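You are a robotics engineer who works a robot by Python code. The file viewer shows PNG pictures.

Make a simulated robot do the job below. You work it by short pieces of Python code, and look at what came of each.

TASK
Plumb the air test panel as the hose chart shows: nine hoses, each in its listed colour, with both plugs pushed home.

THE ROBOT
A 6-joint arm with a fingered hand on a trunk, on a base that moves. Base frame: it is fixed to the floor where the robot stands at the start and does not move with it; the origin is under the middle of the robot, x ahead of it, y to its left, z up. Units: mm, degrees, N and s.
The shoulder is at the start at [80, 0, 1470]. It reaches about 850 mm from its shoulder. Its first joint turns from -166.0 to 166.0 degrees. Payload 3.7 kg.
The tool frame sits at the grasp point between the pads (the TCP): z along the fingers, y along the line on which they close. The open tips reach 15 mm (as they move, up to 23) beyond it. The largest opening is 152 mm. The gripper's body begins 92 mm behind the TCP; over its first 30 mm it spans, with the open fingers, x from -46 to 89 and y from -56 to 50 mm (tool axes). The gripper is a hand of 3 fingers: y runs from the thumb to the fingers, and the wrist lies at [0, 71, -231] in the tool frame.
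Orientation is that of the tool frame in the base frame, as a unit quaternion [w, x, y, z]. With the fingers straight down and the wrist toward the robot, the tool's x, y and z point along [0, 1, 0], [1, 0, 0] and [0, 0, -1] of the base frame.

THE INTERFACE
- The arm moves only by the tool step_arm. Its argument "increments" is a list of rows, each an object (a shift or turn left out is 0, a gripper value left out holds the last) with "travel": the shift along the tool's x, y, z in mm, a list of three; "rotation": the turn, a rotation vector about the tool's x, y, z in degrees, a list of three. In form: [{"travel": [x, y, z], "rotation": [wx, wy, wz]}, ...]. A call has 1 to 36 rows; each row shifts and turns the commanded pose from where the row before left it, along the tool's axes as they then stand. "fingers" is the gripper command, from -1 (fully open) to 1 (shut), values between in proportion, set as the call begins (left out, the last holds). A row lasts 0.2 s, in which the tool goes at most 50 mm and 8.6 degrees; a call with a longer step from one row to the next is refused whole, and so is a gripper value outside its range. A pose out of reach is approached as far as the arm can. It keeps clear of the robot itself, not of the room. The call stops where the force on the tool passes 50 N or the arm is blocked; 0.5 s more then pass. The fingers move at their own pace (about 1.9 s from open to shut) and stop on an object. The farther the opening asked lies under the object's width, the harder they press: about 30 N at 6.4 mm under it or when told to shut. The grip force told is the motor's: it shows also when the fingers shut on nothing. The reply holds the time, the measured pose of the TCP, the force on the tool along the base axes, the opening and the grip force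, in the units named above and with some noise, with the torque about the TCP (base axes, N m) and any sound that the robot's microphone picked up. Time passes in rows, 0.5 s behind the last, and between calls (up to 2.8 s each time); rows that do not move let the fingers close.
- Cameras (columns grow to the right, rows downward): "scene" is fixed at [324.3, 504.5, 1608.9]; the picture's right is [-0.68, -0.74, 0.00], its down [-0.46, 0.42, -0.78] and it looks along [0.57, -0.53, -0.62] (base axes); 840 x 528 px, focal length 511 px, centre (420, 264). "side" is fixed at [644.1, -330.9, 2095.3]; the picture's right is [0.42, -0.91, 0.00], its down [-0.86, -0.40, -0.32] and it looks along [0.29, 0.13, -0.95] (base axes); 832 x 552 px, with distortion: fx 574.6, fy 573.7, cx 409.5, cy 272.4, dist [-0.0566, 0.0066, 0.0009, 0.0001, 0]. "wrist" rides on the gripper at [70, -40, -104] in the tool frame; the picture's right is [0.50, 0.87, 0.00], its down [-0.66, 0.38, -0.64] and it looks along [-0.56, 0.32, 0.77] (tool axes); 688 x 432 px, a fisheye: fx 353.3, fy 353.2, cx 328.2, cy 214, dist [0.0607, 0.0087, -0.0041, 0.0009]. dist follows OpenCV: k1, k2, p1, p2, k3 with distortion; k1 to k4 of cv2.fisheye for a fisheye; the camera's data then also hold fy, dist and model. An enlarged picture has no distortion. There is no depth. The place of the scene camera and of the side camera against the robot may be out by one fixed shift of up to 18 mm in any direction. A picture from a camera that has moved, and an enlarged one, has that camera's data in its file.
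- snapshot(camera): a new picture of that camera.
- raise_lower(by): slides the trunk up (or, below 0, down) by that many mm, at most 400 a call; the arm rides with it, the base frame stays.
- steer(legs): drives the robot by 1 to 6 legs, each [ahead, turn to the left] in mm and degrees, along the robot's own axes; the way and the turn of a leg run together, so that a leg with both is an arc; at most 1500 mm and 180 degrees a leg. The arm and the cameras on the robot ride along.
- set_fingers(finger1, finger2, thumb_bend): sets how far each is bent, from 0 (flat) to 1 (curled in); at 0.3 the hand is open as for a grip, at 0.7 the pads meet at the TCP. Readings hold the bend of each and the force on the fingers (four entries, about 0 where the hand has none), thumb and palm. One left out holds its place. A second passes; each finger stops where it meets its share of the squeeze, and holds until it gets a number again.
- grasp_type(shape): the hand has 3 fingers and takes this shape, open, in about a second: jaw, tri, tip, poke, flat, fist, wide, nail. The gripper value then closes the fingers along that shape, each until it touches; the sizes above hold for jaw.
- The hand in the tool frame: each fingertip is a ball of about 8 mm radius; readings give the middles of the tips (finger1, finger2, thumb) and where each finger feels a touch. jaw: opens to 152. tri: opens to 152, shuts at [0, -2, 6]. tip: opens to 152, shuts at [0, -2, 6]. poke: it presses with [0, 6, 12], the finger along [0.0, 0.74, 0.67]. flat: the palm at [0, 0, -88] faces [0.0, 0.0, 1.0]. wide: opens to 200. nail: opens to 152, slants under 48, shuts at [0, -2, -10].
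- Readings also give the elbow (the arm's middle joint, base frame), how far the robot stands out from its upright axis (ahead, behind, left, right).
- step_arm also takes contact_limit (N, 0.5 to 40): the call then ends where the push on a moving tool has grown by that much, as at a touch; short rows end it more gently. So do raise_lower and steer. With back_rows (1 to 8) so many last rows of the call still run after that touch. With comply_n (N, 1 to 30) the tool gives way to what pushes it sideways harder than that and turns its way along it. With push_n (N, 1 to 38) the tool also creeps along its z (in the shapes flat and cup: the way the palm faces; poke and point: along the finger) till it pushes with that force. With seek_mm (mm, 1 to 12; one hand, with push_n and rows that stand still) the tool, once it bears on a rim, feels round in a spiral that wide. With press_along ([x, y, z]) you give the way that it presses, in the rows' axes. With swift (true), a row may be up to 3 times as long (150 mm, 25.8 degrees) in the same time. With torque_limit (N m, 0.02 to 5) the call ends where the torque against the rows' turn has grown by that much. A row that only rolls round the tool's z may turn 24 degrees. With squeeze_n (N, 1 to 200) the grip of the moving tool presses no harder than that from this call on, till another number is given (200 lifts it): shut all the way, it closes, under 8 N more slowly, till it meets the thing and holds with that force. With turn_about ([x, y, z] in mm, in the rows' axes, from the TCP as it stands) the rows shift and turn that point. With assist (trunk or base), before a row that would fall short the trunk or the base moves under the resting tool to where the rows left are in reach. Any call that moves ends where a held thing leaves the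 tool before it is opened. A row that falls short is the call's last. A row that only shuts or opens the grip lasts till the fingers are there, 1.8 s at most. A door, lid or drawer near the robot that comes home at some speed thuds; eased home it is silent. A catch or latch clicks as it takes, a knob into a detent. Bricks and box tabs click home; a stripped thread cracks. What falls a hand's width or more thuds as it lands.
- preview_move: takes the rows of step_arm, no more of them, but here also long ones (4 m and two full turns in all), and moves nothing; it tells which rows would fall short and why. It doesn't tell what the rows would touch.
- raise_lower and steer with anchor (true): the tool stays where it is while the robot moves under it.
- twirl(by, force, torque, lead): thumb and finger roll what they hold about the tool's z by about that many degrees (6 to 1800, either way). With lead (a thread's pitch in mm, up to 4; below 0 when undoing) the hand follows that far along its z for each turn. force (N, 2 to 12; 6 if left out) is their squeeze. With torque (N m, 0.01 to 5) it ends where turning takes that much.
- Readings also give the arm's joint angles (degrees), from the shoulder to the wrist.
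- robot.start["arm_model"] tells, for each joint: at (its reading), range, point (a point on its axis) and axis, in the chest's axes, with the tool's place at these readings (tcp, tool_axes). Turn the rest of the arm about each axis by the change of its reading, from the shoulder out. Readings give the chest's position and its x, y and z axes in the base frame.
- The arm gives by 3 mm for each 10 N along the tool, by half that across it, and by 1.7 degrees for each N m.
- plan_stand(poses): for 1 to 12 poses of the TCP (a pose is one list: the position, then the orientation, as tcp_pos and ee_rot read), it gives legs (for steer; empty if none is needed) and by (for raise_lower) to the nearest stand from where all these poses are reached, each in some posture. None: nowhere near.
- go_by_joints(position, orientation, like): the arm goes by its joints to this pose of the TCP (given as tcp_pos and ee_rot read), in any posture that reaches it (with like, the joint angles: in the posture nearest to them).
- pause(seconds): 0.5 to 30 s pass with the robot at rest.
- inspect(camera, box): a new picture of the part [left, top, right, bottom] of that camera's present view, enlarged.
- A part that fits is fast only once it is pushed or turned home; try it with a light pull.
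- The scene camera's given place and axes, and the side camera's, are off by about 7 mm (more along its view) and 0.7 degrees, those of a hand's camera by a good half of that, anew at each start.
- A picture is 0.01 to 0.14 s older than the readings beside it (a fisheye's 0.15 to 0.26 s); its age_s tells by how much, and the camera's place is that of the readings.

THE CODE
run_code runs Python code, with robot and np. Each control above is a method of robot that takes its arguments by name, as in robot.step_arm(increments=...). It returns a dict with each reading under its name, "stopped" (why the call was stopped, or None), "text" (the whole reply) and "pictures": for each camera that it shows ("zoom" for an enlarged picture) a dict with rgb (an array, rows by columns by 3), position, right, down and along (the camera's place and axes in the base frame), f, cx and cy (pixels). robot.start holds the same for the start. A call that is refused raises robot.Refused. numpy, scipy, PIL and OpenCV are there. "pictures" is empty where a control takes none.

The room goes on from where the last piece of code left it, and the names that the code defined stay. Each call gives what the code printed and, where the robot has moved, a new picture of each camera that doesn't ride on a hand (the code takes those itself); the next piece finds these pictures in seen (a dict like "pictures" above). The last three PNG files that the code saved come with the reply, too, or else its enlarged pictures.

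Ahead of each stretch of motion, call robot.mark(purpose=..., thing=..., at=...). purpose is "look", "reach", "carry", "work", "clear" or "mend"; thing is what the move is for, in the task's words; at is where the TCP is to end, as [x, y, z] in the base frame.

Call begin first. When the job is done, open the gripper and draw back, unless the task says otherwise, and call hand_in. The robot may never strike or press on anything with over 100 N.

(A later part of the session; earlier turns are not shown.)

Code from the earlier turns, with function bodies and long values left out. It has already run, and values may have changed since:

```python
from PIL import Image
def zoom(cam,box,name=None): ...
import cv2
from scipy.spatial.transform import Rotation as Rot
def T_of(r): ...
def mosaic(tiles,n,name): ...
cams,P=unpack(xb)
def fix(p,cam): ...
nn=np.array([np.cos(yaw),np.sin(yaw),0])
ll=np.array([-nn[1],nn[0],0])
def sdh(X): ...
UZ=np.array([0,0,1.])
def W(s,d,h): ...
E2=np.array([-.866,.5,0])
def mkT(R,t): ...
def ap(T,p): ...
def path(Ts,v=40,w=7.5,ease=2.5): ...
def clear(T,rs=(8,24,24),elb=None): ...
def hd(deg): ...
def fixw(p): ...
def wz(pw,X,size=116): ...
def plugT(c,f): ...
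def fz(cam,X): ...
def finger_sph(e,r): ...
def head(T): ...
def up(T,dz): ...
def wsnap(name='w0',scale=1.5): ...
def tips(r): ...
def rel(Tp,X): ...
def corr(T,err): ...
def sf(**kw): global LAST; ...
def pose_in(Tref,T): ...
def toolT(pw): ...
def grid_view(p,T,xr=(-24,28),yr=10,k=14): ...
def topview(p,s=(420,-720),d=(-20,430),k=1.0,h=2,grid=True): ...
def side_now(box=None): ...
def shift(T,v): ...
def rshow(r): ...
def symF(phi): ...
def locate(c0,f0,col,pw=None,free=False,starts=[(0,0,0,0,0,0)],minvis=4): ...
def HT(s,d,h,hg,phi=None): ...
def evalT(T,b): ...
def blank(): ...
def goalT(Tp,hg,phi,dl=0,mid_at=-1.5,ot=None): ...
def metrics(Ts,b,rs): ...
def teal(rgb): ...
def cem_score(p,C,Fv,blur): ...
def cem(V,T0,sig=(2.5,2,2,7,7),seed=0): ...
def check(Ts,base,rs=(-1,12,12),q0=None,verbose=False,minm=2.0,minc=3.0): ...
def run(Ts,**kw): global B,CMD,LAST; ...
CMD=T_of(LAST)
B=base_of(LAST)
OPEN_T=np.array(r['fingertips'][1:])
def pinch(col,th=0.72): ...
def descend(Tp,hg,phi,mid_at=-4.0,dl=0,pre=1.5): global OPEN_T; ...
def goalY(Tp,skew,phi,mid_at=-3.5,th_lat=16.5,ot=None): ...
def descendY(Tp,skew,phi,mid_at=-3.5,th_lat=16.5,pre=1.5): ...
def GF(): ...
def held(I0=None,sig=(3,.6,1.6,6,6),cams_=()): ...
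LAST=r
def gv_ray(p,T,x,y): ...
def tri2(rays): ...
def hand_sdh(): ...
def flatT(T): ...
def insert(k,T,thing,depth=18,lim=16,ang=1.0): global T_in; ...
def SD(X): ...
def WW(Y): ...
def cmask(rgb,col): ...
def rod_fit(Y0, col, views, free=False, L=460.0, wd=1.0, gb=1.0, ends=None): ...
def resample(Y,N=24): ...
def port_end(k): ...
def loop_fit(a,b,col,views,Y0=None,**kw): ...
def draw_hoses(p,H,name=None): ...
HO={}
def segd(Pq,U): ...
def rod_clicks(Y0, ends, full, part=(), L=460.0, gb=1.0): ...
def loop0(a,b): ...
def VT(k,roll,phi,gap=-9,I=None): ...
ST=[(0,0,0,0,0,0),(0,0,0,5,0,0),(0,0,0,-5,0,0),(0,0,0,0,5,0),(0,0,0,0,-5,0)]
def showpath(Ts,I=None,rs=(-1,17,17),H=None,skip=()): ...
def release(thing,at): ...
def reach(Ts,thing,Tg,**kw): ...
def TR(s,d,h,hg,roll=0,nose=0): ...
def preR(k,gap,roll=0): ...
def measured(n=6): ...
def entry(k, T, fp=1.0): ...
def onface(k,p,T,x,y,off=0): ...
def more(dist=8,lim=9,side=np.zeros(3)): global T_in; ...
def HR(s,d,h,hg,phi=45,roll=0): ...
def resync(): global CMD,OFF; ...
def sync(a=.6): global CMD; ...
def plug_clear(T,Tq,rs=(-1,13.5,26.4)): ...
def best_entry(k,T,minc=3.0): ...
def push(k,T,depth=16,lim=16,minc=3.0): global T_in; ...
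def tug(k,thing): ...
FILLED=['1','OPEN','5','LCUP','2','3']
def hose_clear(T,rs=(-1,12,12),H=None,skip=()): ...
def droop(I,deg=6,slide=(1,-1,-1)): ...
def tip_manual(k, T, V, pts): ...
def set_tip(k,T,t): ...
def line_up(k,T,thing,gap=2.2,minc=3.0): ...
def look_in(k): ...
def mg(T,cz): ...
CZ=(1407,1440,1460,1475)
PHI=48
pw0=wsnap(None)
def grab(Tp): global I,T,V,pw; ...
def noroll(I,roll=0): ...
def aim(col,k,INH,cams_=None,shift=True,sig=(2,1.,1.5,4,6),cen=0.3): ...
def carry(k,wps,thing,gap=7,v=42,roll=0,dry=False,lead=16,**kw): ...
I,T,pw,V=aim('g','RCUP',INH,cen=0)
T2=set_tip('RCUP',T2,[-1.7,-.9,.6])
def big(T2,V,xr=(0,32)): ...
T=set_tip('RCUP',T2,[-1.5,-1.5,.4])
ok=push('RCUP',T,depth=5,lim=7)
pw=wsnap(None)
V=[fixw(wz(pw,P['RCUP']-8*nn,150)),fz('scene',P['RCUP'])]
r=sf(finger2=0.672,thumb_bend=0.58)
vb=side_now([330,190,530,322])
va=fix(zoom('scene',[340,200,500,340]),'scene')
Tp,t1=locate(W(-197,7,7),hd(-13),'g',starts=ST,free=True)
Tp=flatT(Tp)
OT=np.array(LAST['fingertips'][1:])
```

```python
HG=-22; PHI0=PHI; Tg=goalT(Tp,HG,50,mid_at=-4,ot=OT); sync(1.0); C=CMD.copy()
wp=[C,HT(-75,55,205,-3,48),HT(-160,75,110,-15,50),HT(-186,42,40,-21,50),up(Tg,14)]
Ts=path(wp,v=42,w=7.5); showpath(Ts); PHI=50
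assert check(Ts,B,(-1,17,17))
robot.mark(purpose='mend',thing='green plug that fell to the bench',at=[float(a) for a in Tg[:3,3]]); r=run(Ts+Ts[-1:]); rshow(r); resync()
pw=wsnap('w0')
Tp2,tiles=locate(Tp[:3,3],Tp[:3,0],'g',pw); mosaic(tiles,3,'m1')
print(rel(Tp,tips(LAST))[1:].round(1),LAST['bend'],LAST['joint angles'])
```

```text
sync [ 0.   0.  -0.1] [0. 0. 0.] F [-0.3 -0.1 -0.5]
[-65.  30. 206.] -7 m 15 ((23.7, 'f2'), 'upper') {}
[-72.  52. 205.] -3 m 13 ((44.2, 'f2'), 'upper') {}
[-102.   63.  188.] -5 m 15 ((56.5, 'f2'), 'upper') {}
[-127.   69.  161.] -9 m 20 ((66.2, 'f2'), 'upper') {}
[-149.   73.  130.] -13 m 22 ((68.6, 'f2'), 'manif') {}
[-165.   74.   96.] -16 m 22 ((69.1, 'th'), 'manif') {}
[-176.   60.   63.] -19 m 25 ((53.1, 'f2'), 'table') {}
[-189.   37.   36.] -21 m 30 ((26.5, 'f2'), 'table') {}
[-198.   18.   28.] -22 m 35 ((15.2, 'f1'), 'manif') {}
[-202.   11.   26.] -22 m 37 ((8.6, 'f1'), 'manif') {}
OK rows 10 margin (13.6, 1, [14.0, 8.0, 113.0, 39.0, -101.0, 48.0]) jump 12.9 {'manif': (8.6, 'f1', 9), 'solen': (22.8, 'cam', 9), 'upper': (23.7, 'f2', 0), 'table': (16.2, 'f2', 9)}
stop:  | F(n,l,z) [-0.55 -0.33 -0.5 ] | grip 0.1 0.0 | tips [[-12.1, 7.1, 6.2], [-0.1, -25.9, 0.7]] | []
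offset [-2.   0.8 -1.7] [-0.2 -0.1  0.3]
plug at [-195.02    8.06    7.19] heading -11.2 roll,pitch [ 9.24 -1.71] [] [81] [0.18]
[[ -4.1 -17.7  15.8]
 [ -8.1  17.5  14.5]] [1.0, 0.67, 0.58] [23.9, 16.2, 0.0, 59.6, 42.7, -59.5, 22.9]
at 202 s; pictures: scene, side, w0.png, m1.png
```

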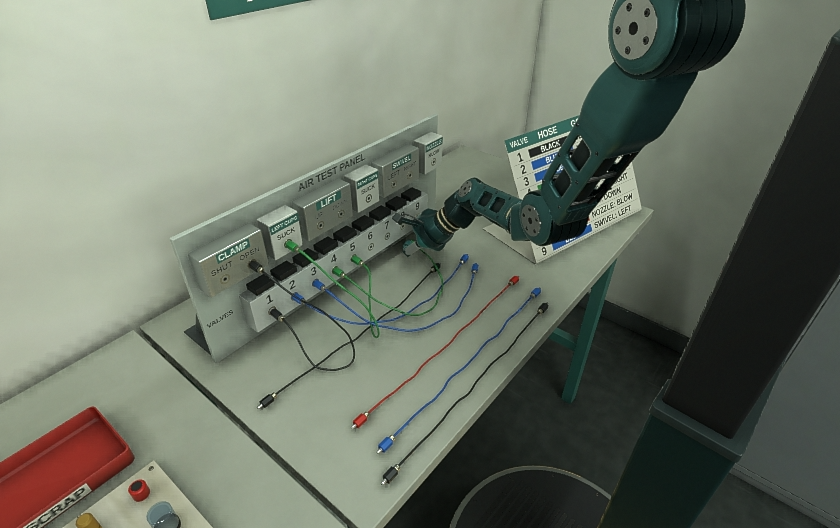

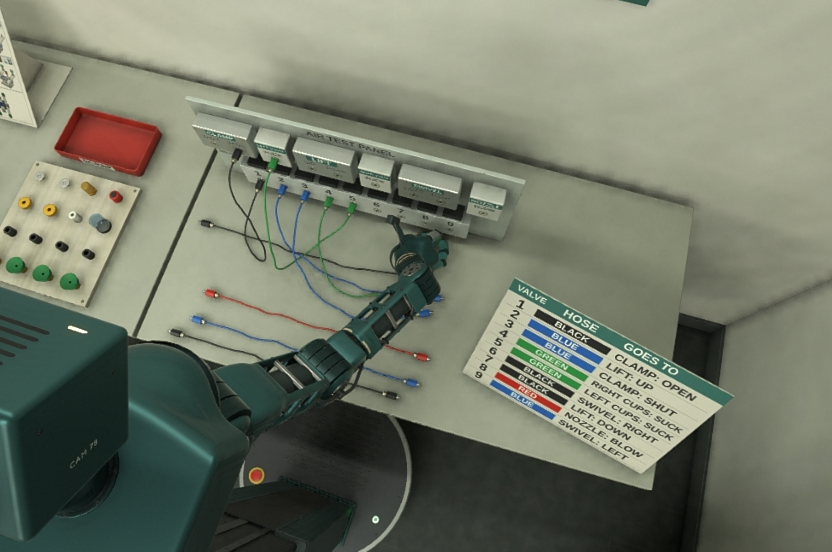

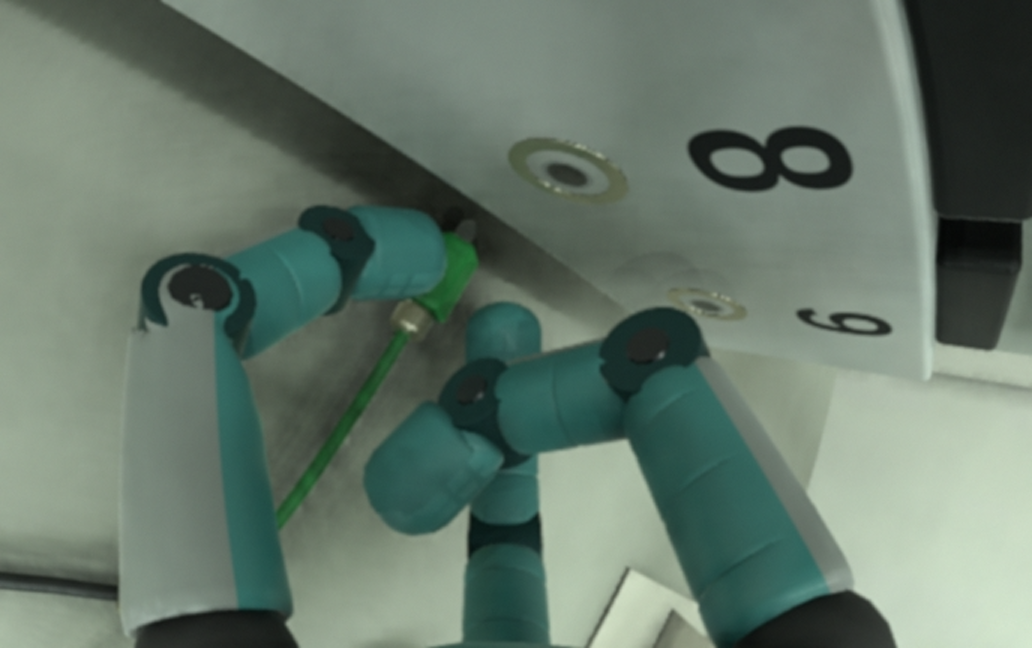

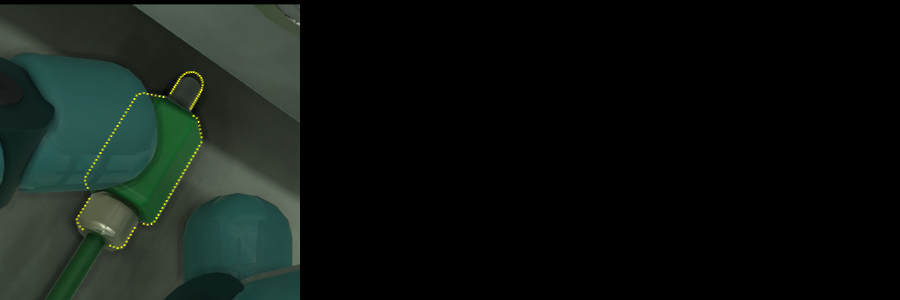

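```python
def descend2(Tp,hg,phi,mid_at=-3.5,dl=0.5,lim=1.6):
    global OPEN_T,pw0,CMD
    OPEN_T=np.array(LAST['fingertips'][1:])*.5+OT0_*.5; err=T_of(LAST)[:3,3]-CMD[:3,3]
    Tg=corr(goalT(Tp,hg,phi,dl=dl,mid_at=mid_at),err); h=CMD[2,3]-Tg[2,3]
    Ts=path([CMD,up(Tg,min(9,max(6,h)))],v=6,w=5,ease=0)+[up(Tg,a) for a in(5,3,1.7,.5,-.7,-1.9,-3.1)]
    assert check(Ts[:-3],B,(-1,14,26))
    r=run(Ts,contact_limit=lim); rshow(r); t=rel(Tp,tips(r))[1:]; print('tips at plug',t.round(1).tolist(),r['bend']); pw0=wsnap(None); return t
OT0_=np.array([[-12,7,6.],[0,-25.9,.7]])
Tp=plugT((Tp2[:3,3]*.6+Tp[:3,3]*.4)*np.array([1,1,0])+UZ*W(0,0,7)[2],hd(-14))
t=descend2(Tp,-20,50)
Image.fromarray(pw0['rgb']).save('w0.png')
```

```text
OK rows 5 margin (38.3, 0, [24.0, 18.0, 57.0, 44.0, -60.0, 20.0]) jump 1.6 {'manif': (6.1, 'f1', 0), 'solen': (23.2, 'cam', 0), 'table': (4.3, 'th', 4)}
STOPPED stopped in row 8: the force on the tool changed by as much as was asked; the commanded pose now lies on the row's line, as far along as the tool got
stop: stopped in row 8: the force on the tool changed by as much a | F(n,l,z) [ 0.08  0.59 -0.5 ] | grip 0.0 0.0 | tips [[-12.1, 7.1, 6.2], [0.1, -23.7, -3.4]] | []
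tips at plug [[0.3, -17.9, 3.7], [-6.6, 15.8, 6.2]] [1.0, 0.67, 0.57]
at 204 s; pictures: scene, side, w0.png
```

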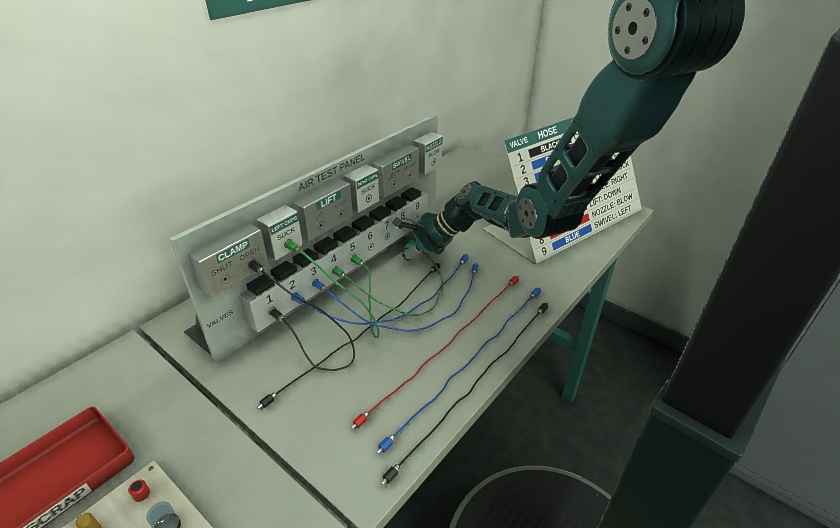

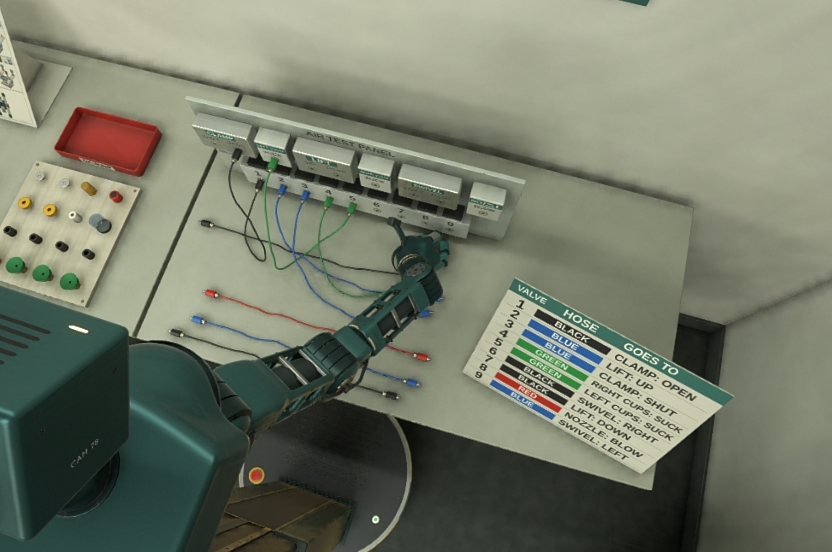

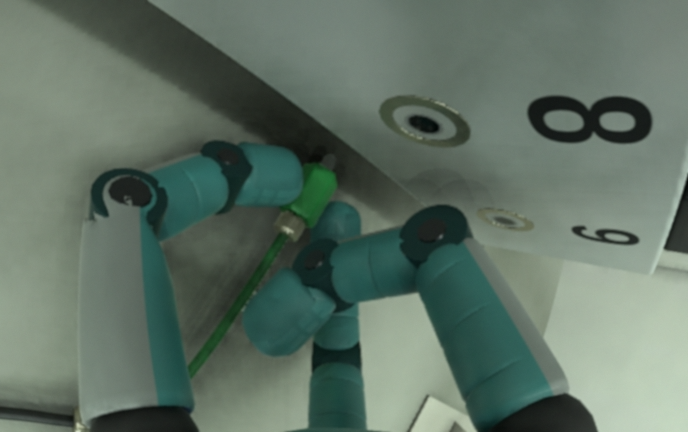

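```python
def grab(Tp,col=None):
    global I,T,pw,V
    r=sf(finger2=0.78,thumb_bend=0.66); rshow(r); print(r['bend'],rel(Tp,tips(r))[1:].round(1))
    pw=wsnap(None); Tt=toolT(pw); I0=noroll(GF()@mkT(np.eye(3),[3,0,-6])); V=[fixw(wz(pw,(Tt@I0)[:3,3],130))]
    R_=[cem(V,Tt@I0,(3,1.5,2,10,6),s_) for s_ in(0,1,2)]; T,sc=max(R_,key=lambda a:sum(a[1])); I=np.linalg.inv(Tt)@T
    print('held',sc,pose_in(GF(),I),'| tips',rel(I,LAST['fingertips'][1:]).round(1).tolist(),'| at',sdh(T[:3,3]),round(head(T),1))
    Image.fromarray(np.hstack([cv2.resize(grid_view(V[0],T,k=10),(520,200)),cv2.resize(pw['rgb'][110:310,180:440],(260,200))])).save('m1.png')
grab(Tp)
```

```text
stop:  | F(n,l,z) [-0.48  0.17  4.  ] | grip 23.3 23.4 | tips [[-11.2, 6.7, 5.0], [-0.1, -11.9, 4.0]] | ['mean force: [-0.1, 0.39, 2.1]', 'touch: [-, [-9.8, 2.3, 8.1], [-4.6, -10.8, 9.9]]']
[1.0, 0.68, 0.68] [[ -0.4 -16.7   8. ]
 [  1.4   4.9   8.9]]
held [22.3] pos [ 2.38  0.76 -7.1 ] yaw -4.3 pitch(nose down) 0.3 roll -2.4 | tips [[-1.5, -12.0, 6.6], [-3.2, 9.6, 7.5]] | at [-201.04    6.8    10.04] -22.9
at 205 s; pictures: scene, side, m1.png
```

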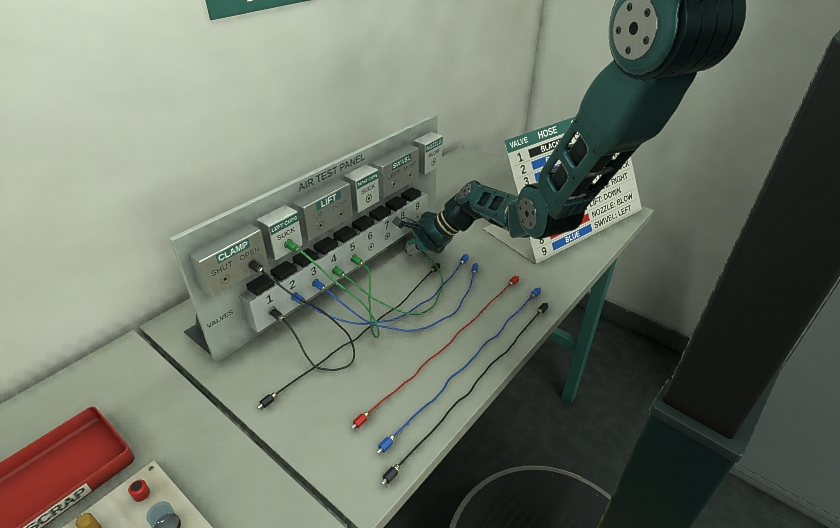

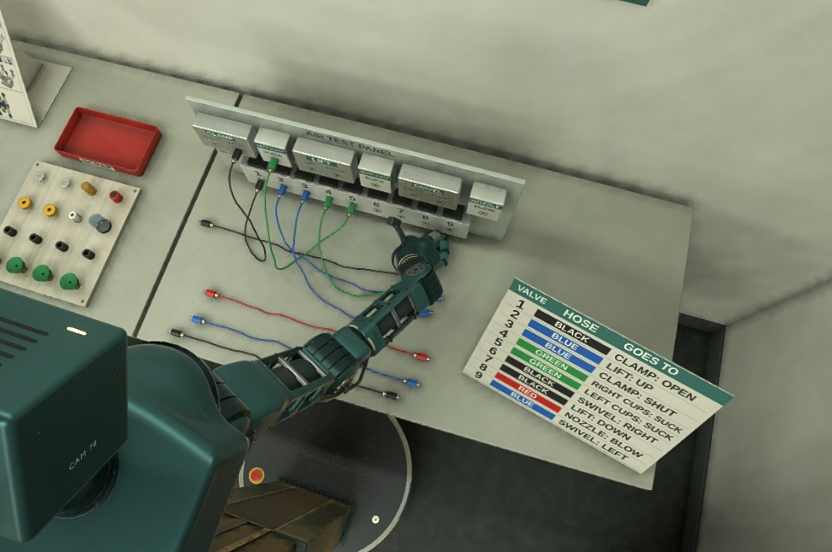

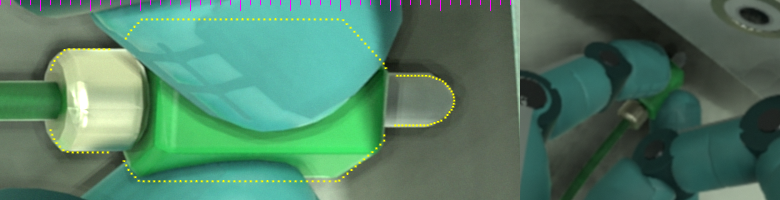

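```python
INH=droop(I,5,(1,-.7,-.7))
wps=[shift(CMD,UZ*10-nn*16+ll*4),TR(-165,58,65,-18),TR(-105,68,160,-8,-6)]
r=carry('RCUP',wps,'green plug to RIGHT CUPS: SUCK',roll=-10,gap=6); resync()
I,T,pw,V=aim('g','RCUP',INH)
```

```text
OK rows 10 margin (8.4, 7, [9.0, 9.0, 114.0, 30.0, -107.0, 45.0]) jump 13.1 {'manif': (13.3, 'f1', 0), 'upper': (20.9, 'f2', 9), 'table': (6.7, 'f2', 0)}
stop:  | F(n,l,z) [ 0.01  0.1  -0.5 ] | grip 19.9 20.4 | tips [[-11.2, 6.7, 5.0], [-0.1, -11.9, 4.0]] | ['touch: [-, [-9.7, 1.8, 8.8], [-5.0, -9.7, 10.0]]']
offset [-1.7 -0.5 -1.7] [0.1 0.2 0.2]
 port off [-0.41  0.3 ]; port off [ 0.04 -0.05]; port off [0.02 0.01];['side', 'scene']
   [15.5, 15.6, 6.2] to port: pos [-30.29   0.57   1.18] yaw -0.7 pitch(nose down) -1.7  TIP [-9.3   0.32  1.81]
   [16.3, 15.2, 5.9] to port: pos [-30.4   -0.1    0.41] yaw 2.1 pitch(nose down) -4.6 r TIP [-9.48  0.65  2.09]
 in pinch pos [ 3.57 -0.11 -8.3 ] yaw -3.3 pitch(nose down) -9.5
at 208 s; pictures: scene, side, m1.png
```

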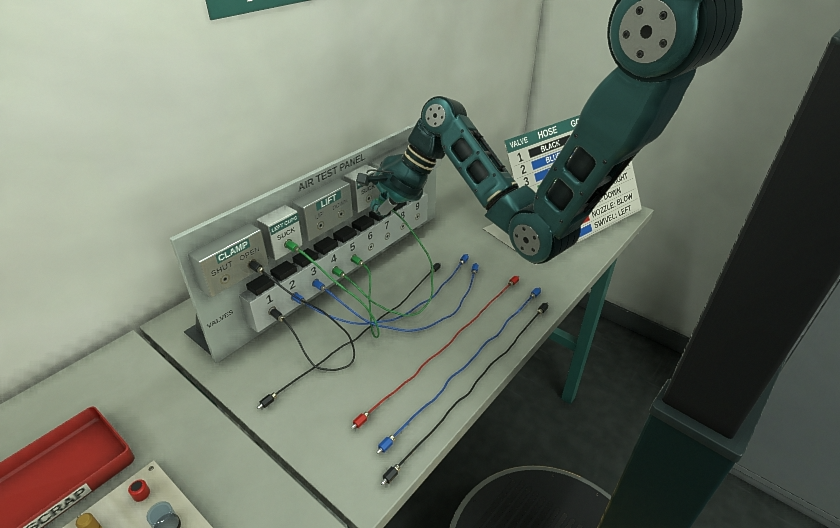

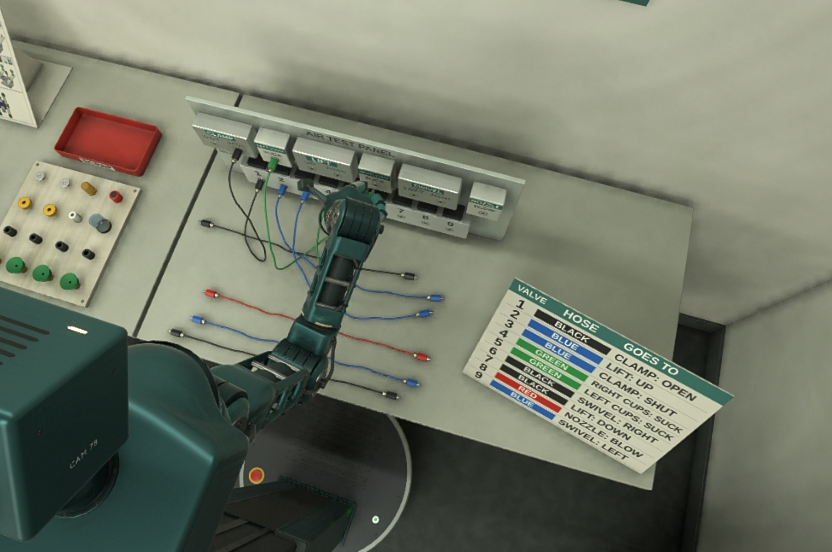

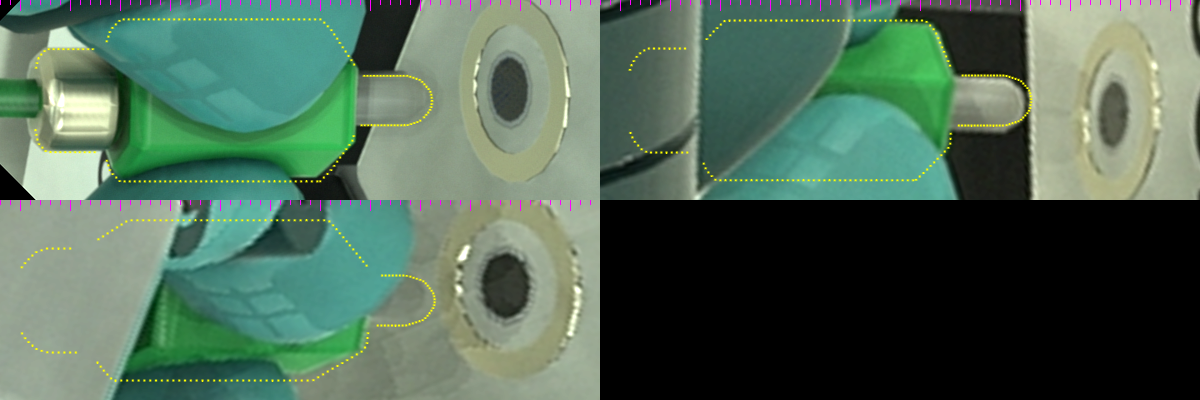

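```python
def reaim(k,T,tip,yaw,nose):
    return plugT(np.zeros(3),hd(yaw)*np.cos(np.radians(nose))+UZ*np.sin(np.radians(nose)))
def setT(k,T,tip,yaw,nose):
    f=hd(yaw)*np.cos(np.radians(nose))+UZ*np.sin(np.radians(nose)); ax=np.cross(T[:3,0],f); T2=T.copy(); T2[:3,:3]=Rot.from_rotvec(ax).as_matrix()@T[:3,:3]; return set_tip(k,T2,tip)
T=setT('RCUP',T,[-9.4,.3,1.9],.5,3.0); INH=np.linalg.inv(T_of(LAST))@T
line_up('RCUP',T,'the green plug',gap=3)
I,T,pw,V=aim('g','RCUP',INH,cams_=['side'])
```

```text
pitch err 3.0 yaw err 0.3 side shift 0.0
fp 1 ((3.5, 'f2'), 'upper') margin 6.5 {}
stop:  | F(n,l,z) [ 0.11 -0.62 -0.4 ] | grip 20.1 20.5 | tips [[-11.2, 6.7, 5.0], [-0.1, -11.9, 4.0]] | ['touch: [-, [-10.9, 2.2, 8.2], [-4.5, -10.3, 9.8]]']
 port off [-1.71 -0.53]; port off [-0.13 -0.01];['side']
   [19.0, 15.5] to port: pos [-22.19   1.34   1.45] yaw -4.7 pitch(nose down) 5.5 r TIP [-1.36 -0.37 -0.57]
   [21.7, 11.4] to port: pos [-23.81   2.38   2.66] yaw -1.1 pitch(nose down) 1.8  TIP [-2.83  1.97  2.02]
 in pinch pos [ 4.4  -0.76 -6.53] yaw -8.5 pitch(nose down) -1.7
at 209 s; pictures: scene, side, m1.png
```

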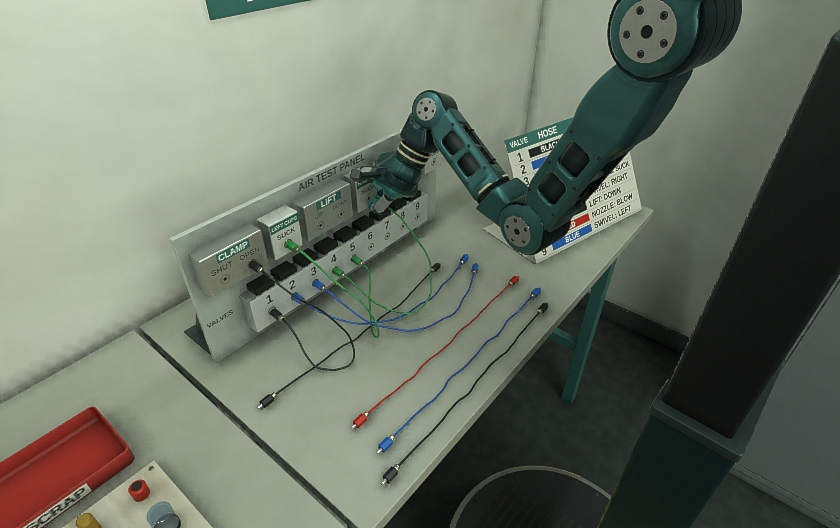

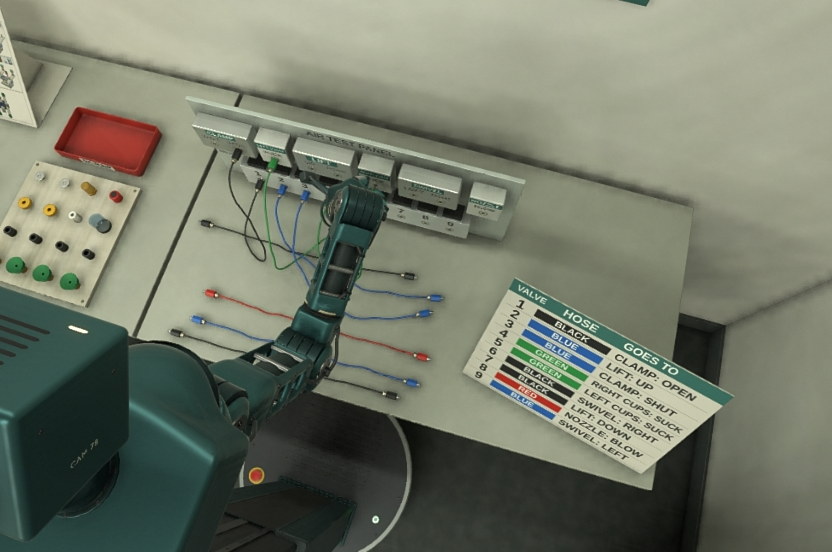

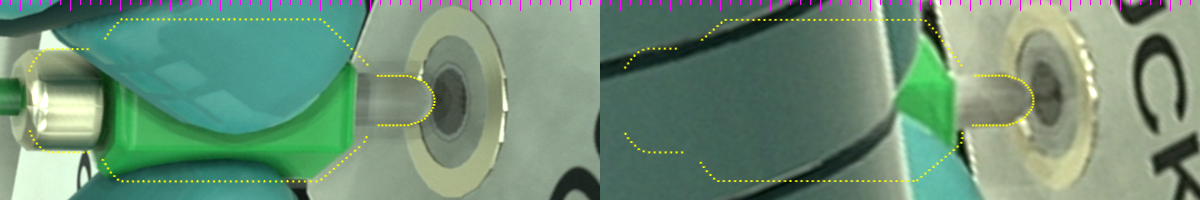

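```python
def manual(k,T,V,pts,show=True):
    Tm=tip_manual(k,T,V,pts); tp=rel(plugT(P[k],nn),ap(Tm,[21,0,0])); T2=T.copy(); T2[:3,:3]=(T_of(LAST)@INH)[:3,:3]; T2=set_tip(k,T2,tp)
    if show: big(T2,V+([fz('scene',P[k])] if len(V)<3 else []))
    return T2
T2=manual('RCUP',T,V,[(424,100,450,102),(422,99,445,93)])
```

```text
tip [-2.08 -0.27 -0.58] [0.04, 0.04]
at 209 s; pictures: m1.png
```

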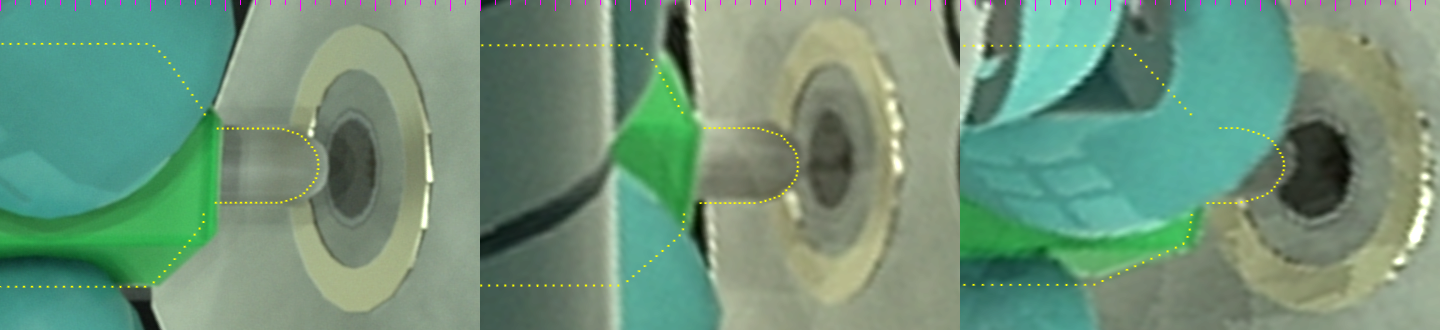

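```python
ok=push('RCUP',T2,depth=17,lim=19,minc=2); print(ok)
if ok: tug('RCUP','the green plug')
look_in('RCUP')
```

```text
pitch err -0.0 yaw err 0.1 side shift 0.0
fp 1 ((2.7, 'f2'), 'upper') margin 6.2 {}
stop:  | F(n,l,z) [-12.33  -1.49  -1.3 ] | grip 19.9 18.7 | tips [[-11.4, 7.8, 4.7], [0.2, -10.4, 3.8]] | ['touch: [-, [-11.2, 1.7, 9.2], [-4.7, -8.4, 11.6]]', 'heard: snap']
f1 force 0.0 tip depth by TCP 10.1
True
pull 3.7 N, moved -0.7 []
holds True
at 213 s; pictures: scene, side, m1.png
```

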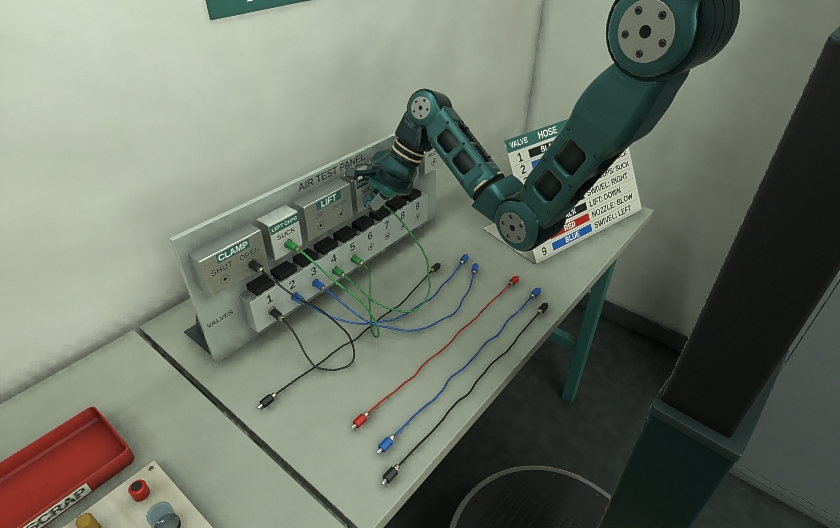

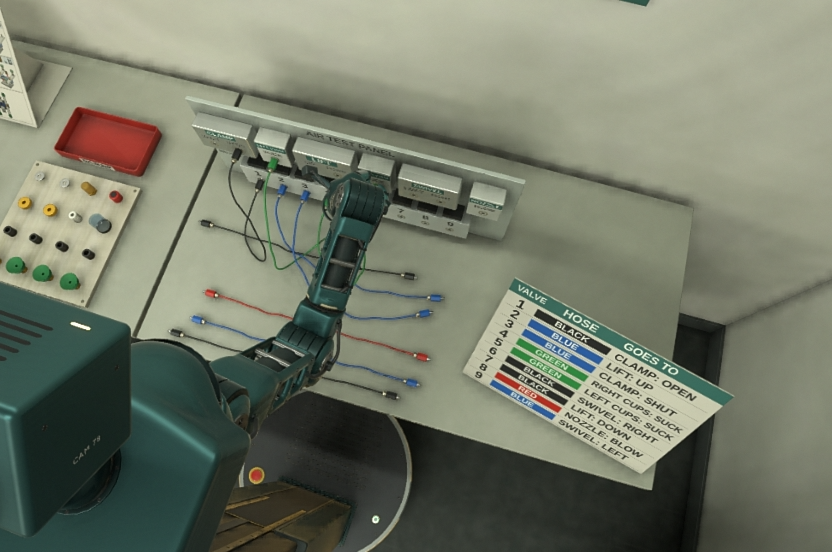

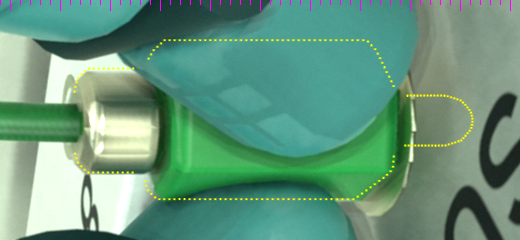

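```python
FILLED.append('RCUP')
va=fix(zoom('scene',[280,180,520,360]),'scene'); vb=side_now([250,170,490,330])
Image.fromarray(va['rgb']).save('a.png'); Image.fromarray(vb['rgb']).save('b.png')
Tb3,t2=locate(W(-231,140,7),hd(-78),'b',starts=ST); Tb2,t3=locate(W(-215,180,7),hd(-61),'b',starts=ST); mosaic(t2+t3,4,'m1')
```

```text
plug at [-230.01  139.62    6.94] heading -77.3 roll,pitch [5.69 1.92] ['side', 'scene'] [103, 64] [0.1, 0.22]
plug at [-215.77  180.77    6.5 ] heading -63.7 roll,pitch [4.19 0.68] ['side', 'scene'] [97, 65] [0.12, 0.25]
at 213 s; pictures: a.png, b.png, m1.png
```

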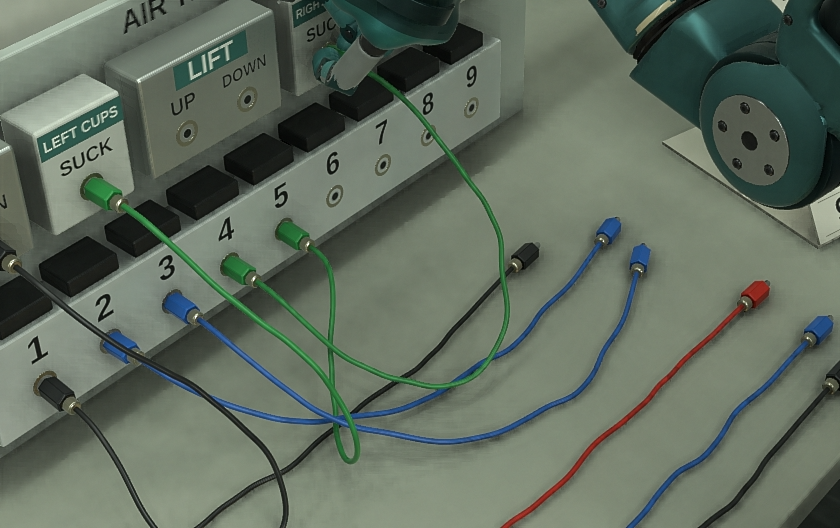

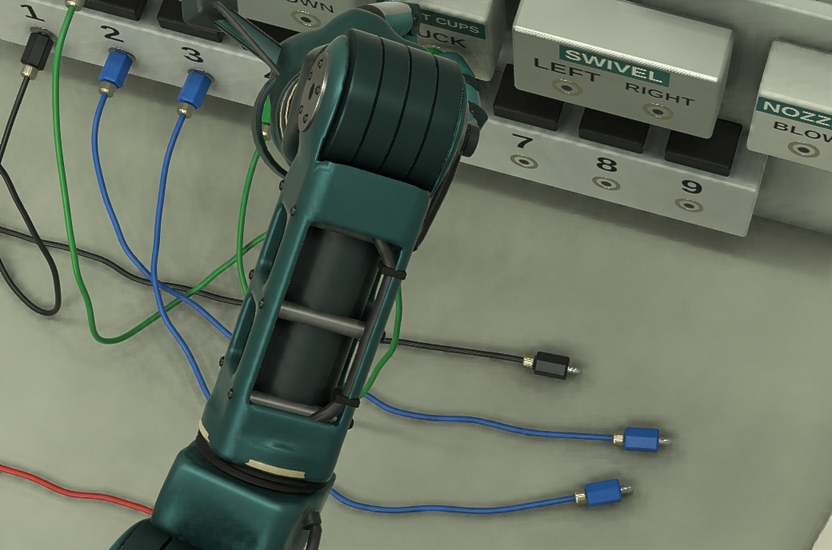

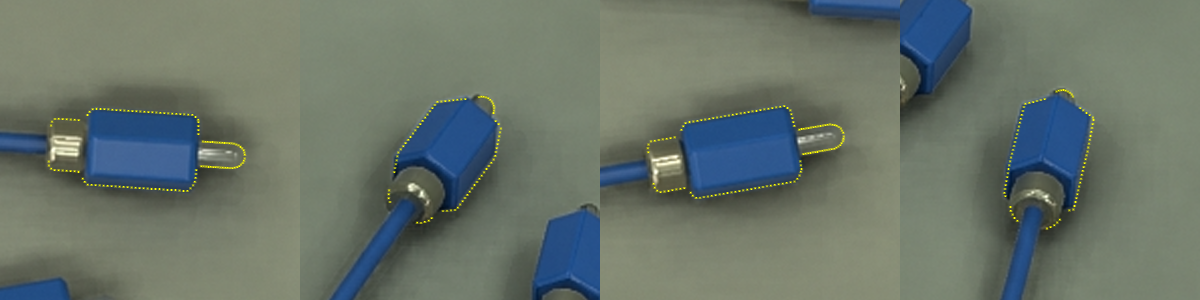

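```python
Y0,e=loop0('4','RCUP')
HO['4']=rod_clicks(Y0,e,[(va,[(256,283),(300,320),(350,360),(405,381),(455,384),(488,362),(505,320),(503,260),(488,210),(450,158),(410,108),(368,72)])],[(vb,[(257,155),(243,210),(240,260),(245,290),(365,393),(385,360),(399,325),(400,295)])])
print(HO['4'][::2].round().astype(int).tolist()); draw_hoses(va,[HO['4']],'a'); draw_hoses(vb,[HO['4']],'b')
Tb3,Tb2=flatT(Tb3),flatT(Tb2); Tk2R=plugT(W(-160,103,7),hd(-86)); Tp=Tb3
for phi in(44,48):
  for hg in(-60,-70,-77,-85,-95):
    G=goalT(Tp,hg,phi,mid_at=-3.5,ot=OT0_); print(phi,hg,evalT(G,B),plug_clear(G,Tb2),plug_clear(G,Tk2R),hose_clear(G,(-1,14,26))['4'])
```

```text
[[55, 30, 75], [58, 68, 65], [53, 103, 47], [36, 135, 29], [8, 161, 17], [-27, 176, 21], [-54, 170, 48], [-67, 157, 83], [-73, 138, 118], [-67, 112, 148], [-63, 84, 176], [-60, 50, 196]]
44 -60 (17, (85.8, 'cam'), 'manif') (-4.6, 'f2') (7.7, 'th') (44, 'palm', 300)
44 -70 (18, (74.0, 'cam'), 'manif') (-6.7, 'f2') (2.5, 'th') (30, 'palm', 306)
44 -77 (20, (66.5, 'cam'), 'manif') (-9.0, 'f2') (2.6, 'th') (23, 'palm', 313)
44 -85 (22, (58.9, 'cam'), 'manif') (-8.8, 'f2') (4.4, 'th') (16, 'palm', 313)
44 -95 (26, (51.1, 'cam'), 'manif') (-5.8, 'f2') (9.4, 'th') (14, 'flange', 326)
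48 -60 (16, (89.7, 'cam'), 'manif') (-5.0, 'f2') (6.5, 'th') (39, 'palm', 300)
48 -70 (17, (76.5, 'cam'), 'manif') (-6.9, 'f2') (0.6, 'th') (24, 'palm', 300)
48 -77 (19, (68.1, 'cam'), 'manif') (-9.0, 'f2') (0.2, 'th') (16, 'palm', 306)
48 -85 (22, (59.3, 'cam'), 'manif') (-9.0, 'f2') (1.3, 'th') (9, 'palm', 313)
48 -95 (25, (50.0, 'cam'), 'manif') (-6.0, 'f2') (7.2, 'th') (2, 'flange', 326)
at 213 s; pictures: a.png, b.png
```

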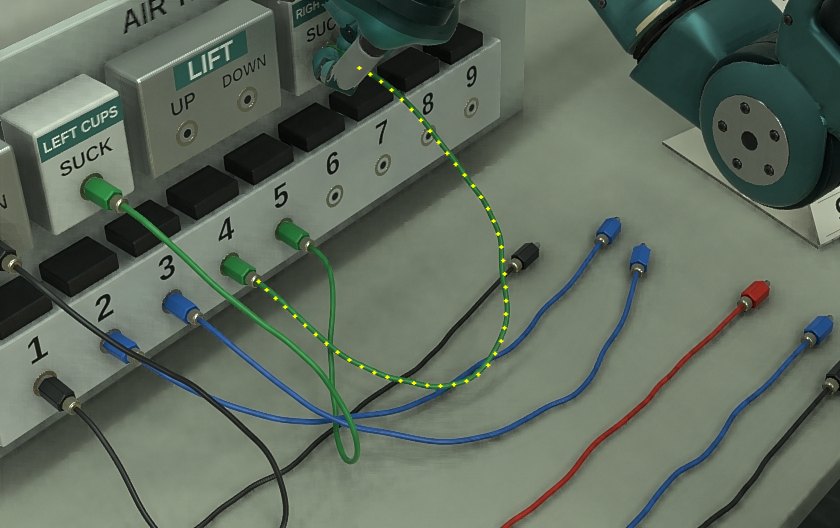

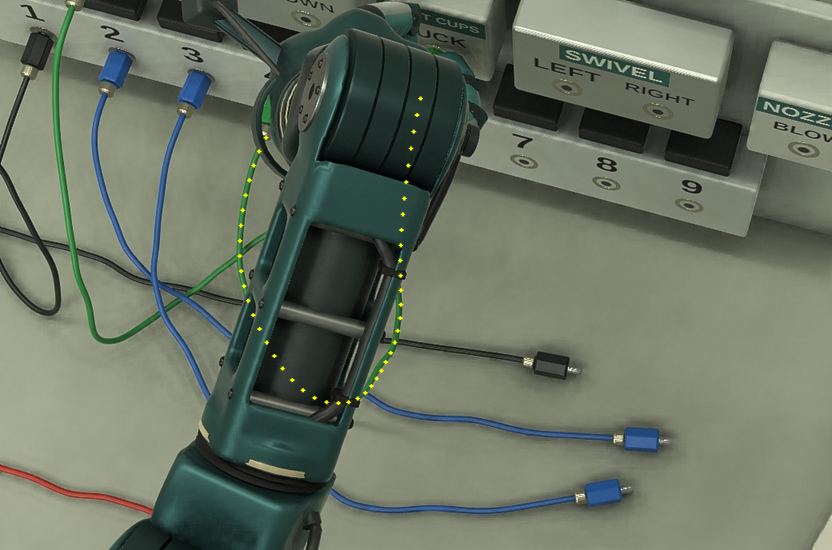

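```python
print([ (np.round(s_[:3],0).tolist(),round(s_[3],1)) for s_ in finger_sph(E2,14)])
for nm,Tq,To in(('b3',Tb3,Tb2),('b2',Tb2,Tb3)):
  for phi in(38,44):
    print(nm,phi,[(sk,plug_clear(goalT(Tq,head(Tq)+sk,phi,mid_at=-3.5,ot=OT0_),To)[0],mg(goalT(Tq,head(Tq)+sk,phi,mid_at=-3.5,ot=OT0_),1472)) for sk in(-40,-33,-25,-15,0,15,22,30,38)])
blank()
```

```text
[([-12.0, 7.0, 6.0], np.float64(8.0)), ([-20.0, 11.0, -0.0], np.float64(8.5)), ([-27.0, 16.0, -6.0], np.float64(9.0)), ([-27.0, 16.0, -6.0], np.float64(9.0)), ([-33.0, 19.0, -19.0], np.float64(9.7)), ([-38.0, 22.0, -32.0], np.float64(10.3)), ([-43.0, 25.0, -45.0], np.float64(11.0)), ([-43.0, 25.0, -45.0], np.float64(11.0)), ([-40.0, 23.0, -57.0], np.float64(11.5)), ([-37.0, 22.0, -69.0], np.float64(12.0)), ([-34.0, 20.0, -81.0], np.float64(12.5)), ([-31.0, 18.0, -93.0], np.float64(13.0))]
b3 38 [(-40, 3.3, 5), (-33, 0.9, 14), (-25, -2.5, 26), (-15, -6.1, 25), (0, -9.0, 21), (15, -3.5, 20), (22, -3.2, 20), (30, -0.9, 20), (38, 2.9, 21)]
b3 44 [(-40, 3.3, 0), (-33, 0.9, 8), (-25, -2.8, 19), (-15, -6.7, 24), (0, -9.0, 20), (15, -4.6, 17), (22, -4.3, 17), (30, -1.8, 17), (38, 2.1, 18)]
b2 38 [(-40, 1.0, 20), (-33, 2.0, 18), (-25, 1.9, 16), (-15, 2.3, 14), (0, 4.9, 12), (15, 10.7, 13), (22, 14.3, 14), (30, 18.9, 15), (38, 21.4, 17)]
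b2 44 [(-40, -0.1, 16), (-33, -0.1, 19), (-25, -0.2, 16), (-15, 0.3, 13), (0, 3.4, 10), (15, 9.7, 10), (22, 13.5, 11), (30, 18.2, 12), (38, 21.2, 15)]
at 213 s; pictures: none.png
```

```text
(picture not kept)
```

```python
Tp=Tb2; HG=head(Tp)+10; Tg=goalT(Tp,HG,44,mid_at=-3,ot=OT0_); C=T_of(LAST); G_=C@symF(50)
def wpf(C): return [C,shift(C,-nn*17+G_[:3,2]*17),HT(-125,90,205,-14,50),HT(-200,155,115,-38,46),HT(-210,180,50,-51,44),up(Tg,14)]
Ts=path(wpf(C),v=42,w=7.5); showpath(Ts); assert check(Ts,B,(-1,17,17))
release('the green plug in RIGHT CUPS: SUCK',wpf(C)[1]); sync()
Ts=path(wpf(CMD.copy()),v=42,w=7.5); PHI=44
reach(Ts+Ts[-1:],'other plug of the blue hose of valve 3',Tg); resync()
pw=wsnap('w0')
Tp2,tiles=locate(Tp[:3,3],Tp[:3,0],'b',pw); mosaic(tiles,3,'m1')
print(rel(Tp,tips(LAST))[1:].round(1),LAST['bend'],LAST['joint angles'])
```

```text
[-54.  18. 215.] 2 m 5 ((9.0, 'f2'), 'upper') {'4': (13, 'f2', 460), 'PRCUP': (3, 'f2')}
[-55.  37. 225.] 1 m 3 ((28.3, 'f2'), 'upper') {'PRCUP': (14, 'f2')}
[-79.  59. 219.] -4 m 8 ((51.8, 'f2'), 'upper') {}
[-105.   76.  212.] -9 m 13 ((69.7, 'f2'), 'upper') {}
[-131.   95.  202.] -15 m 17 ((90.5, 'f2'), 'upper') {}
[-157.  116.  181.] -22 m 16 ((109.5, 'th'), 'upper') {}
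[-181.  134.  154.] -29 m 14 ((127.3, 'th'), 'upper') {}
[-197.  151.  123.] -36 m 12 ((113.0, 'f2'), 'table') {}
[-204.  166.   91.] -43 m 9 ((81.6, 'f2'), 'table') {}
[-209.  179.   55.] -50 m 8 ((45.5, 'f2'), 'table') {}
[-216.  184.   32.] -53 m 9 ((22.8, 'f2'), 'table') {}
[-218.  185.   25.] -54 m 9 ((15.4, 'f2'), 'table') {}
OK rows 12 margin (3.4, 1, [6.0, 15.0, 112.0, 30.0, -112.0, 50.0]) jump 9.6 {'upper': (9.0, 'f2', 0), 'table': (15.4, 'f2', 11)}
stop:  | F(n,l,z) [-0.43 -3.07  0.6 ] | grip 2.8 0.0 | tips [[-11.7, 6.6, 4.7], [-0.2, -30.7, 3.2]] | ['mean force: [1.35, -1.28, 0.12]', 'touch: [-, [-10.2, 1.5, 9.2], -]']
sync [-0.5 -0.6  1. ] [ 0.1 -0.   0.4] F [ 0.  -3.1  0.6]
OK rows 13 margin (3.2, 1, [7.0, 14.0, 113.0, 30.0, -112.0, 50.0]) jump 9.6 {'upper': (13.4, 'f2', 0), 'table': (15.4, 'f2', 11)}
stop:  | F(n,l,z) [ 0.54 -0.48 -0.3 ] | grip 0.1 0.0 | tips [[-11.8, 7.0, 6.0], [-0.1, -26.5, 1.2]] | []
offset [0.6 2.7 0.6] [-0.1 -0.  -0.1]
plug at [-215.91  181.36    7.06] heading -61.9 roll,pitch [-12.82  -3.54] [] [80] [0.18]
[[  1.9 -14.8  18.7]
 [-12.1  18.2  17.5]] [1.0, 0.67, 0.58] [25.9, -10.8, 0.0, 95.9, 27.0, -54.7, 62.3]
at 217 s; pictures: scene, side, w0.png, m1.png
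```

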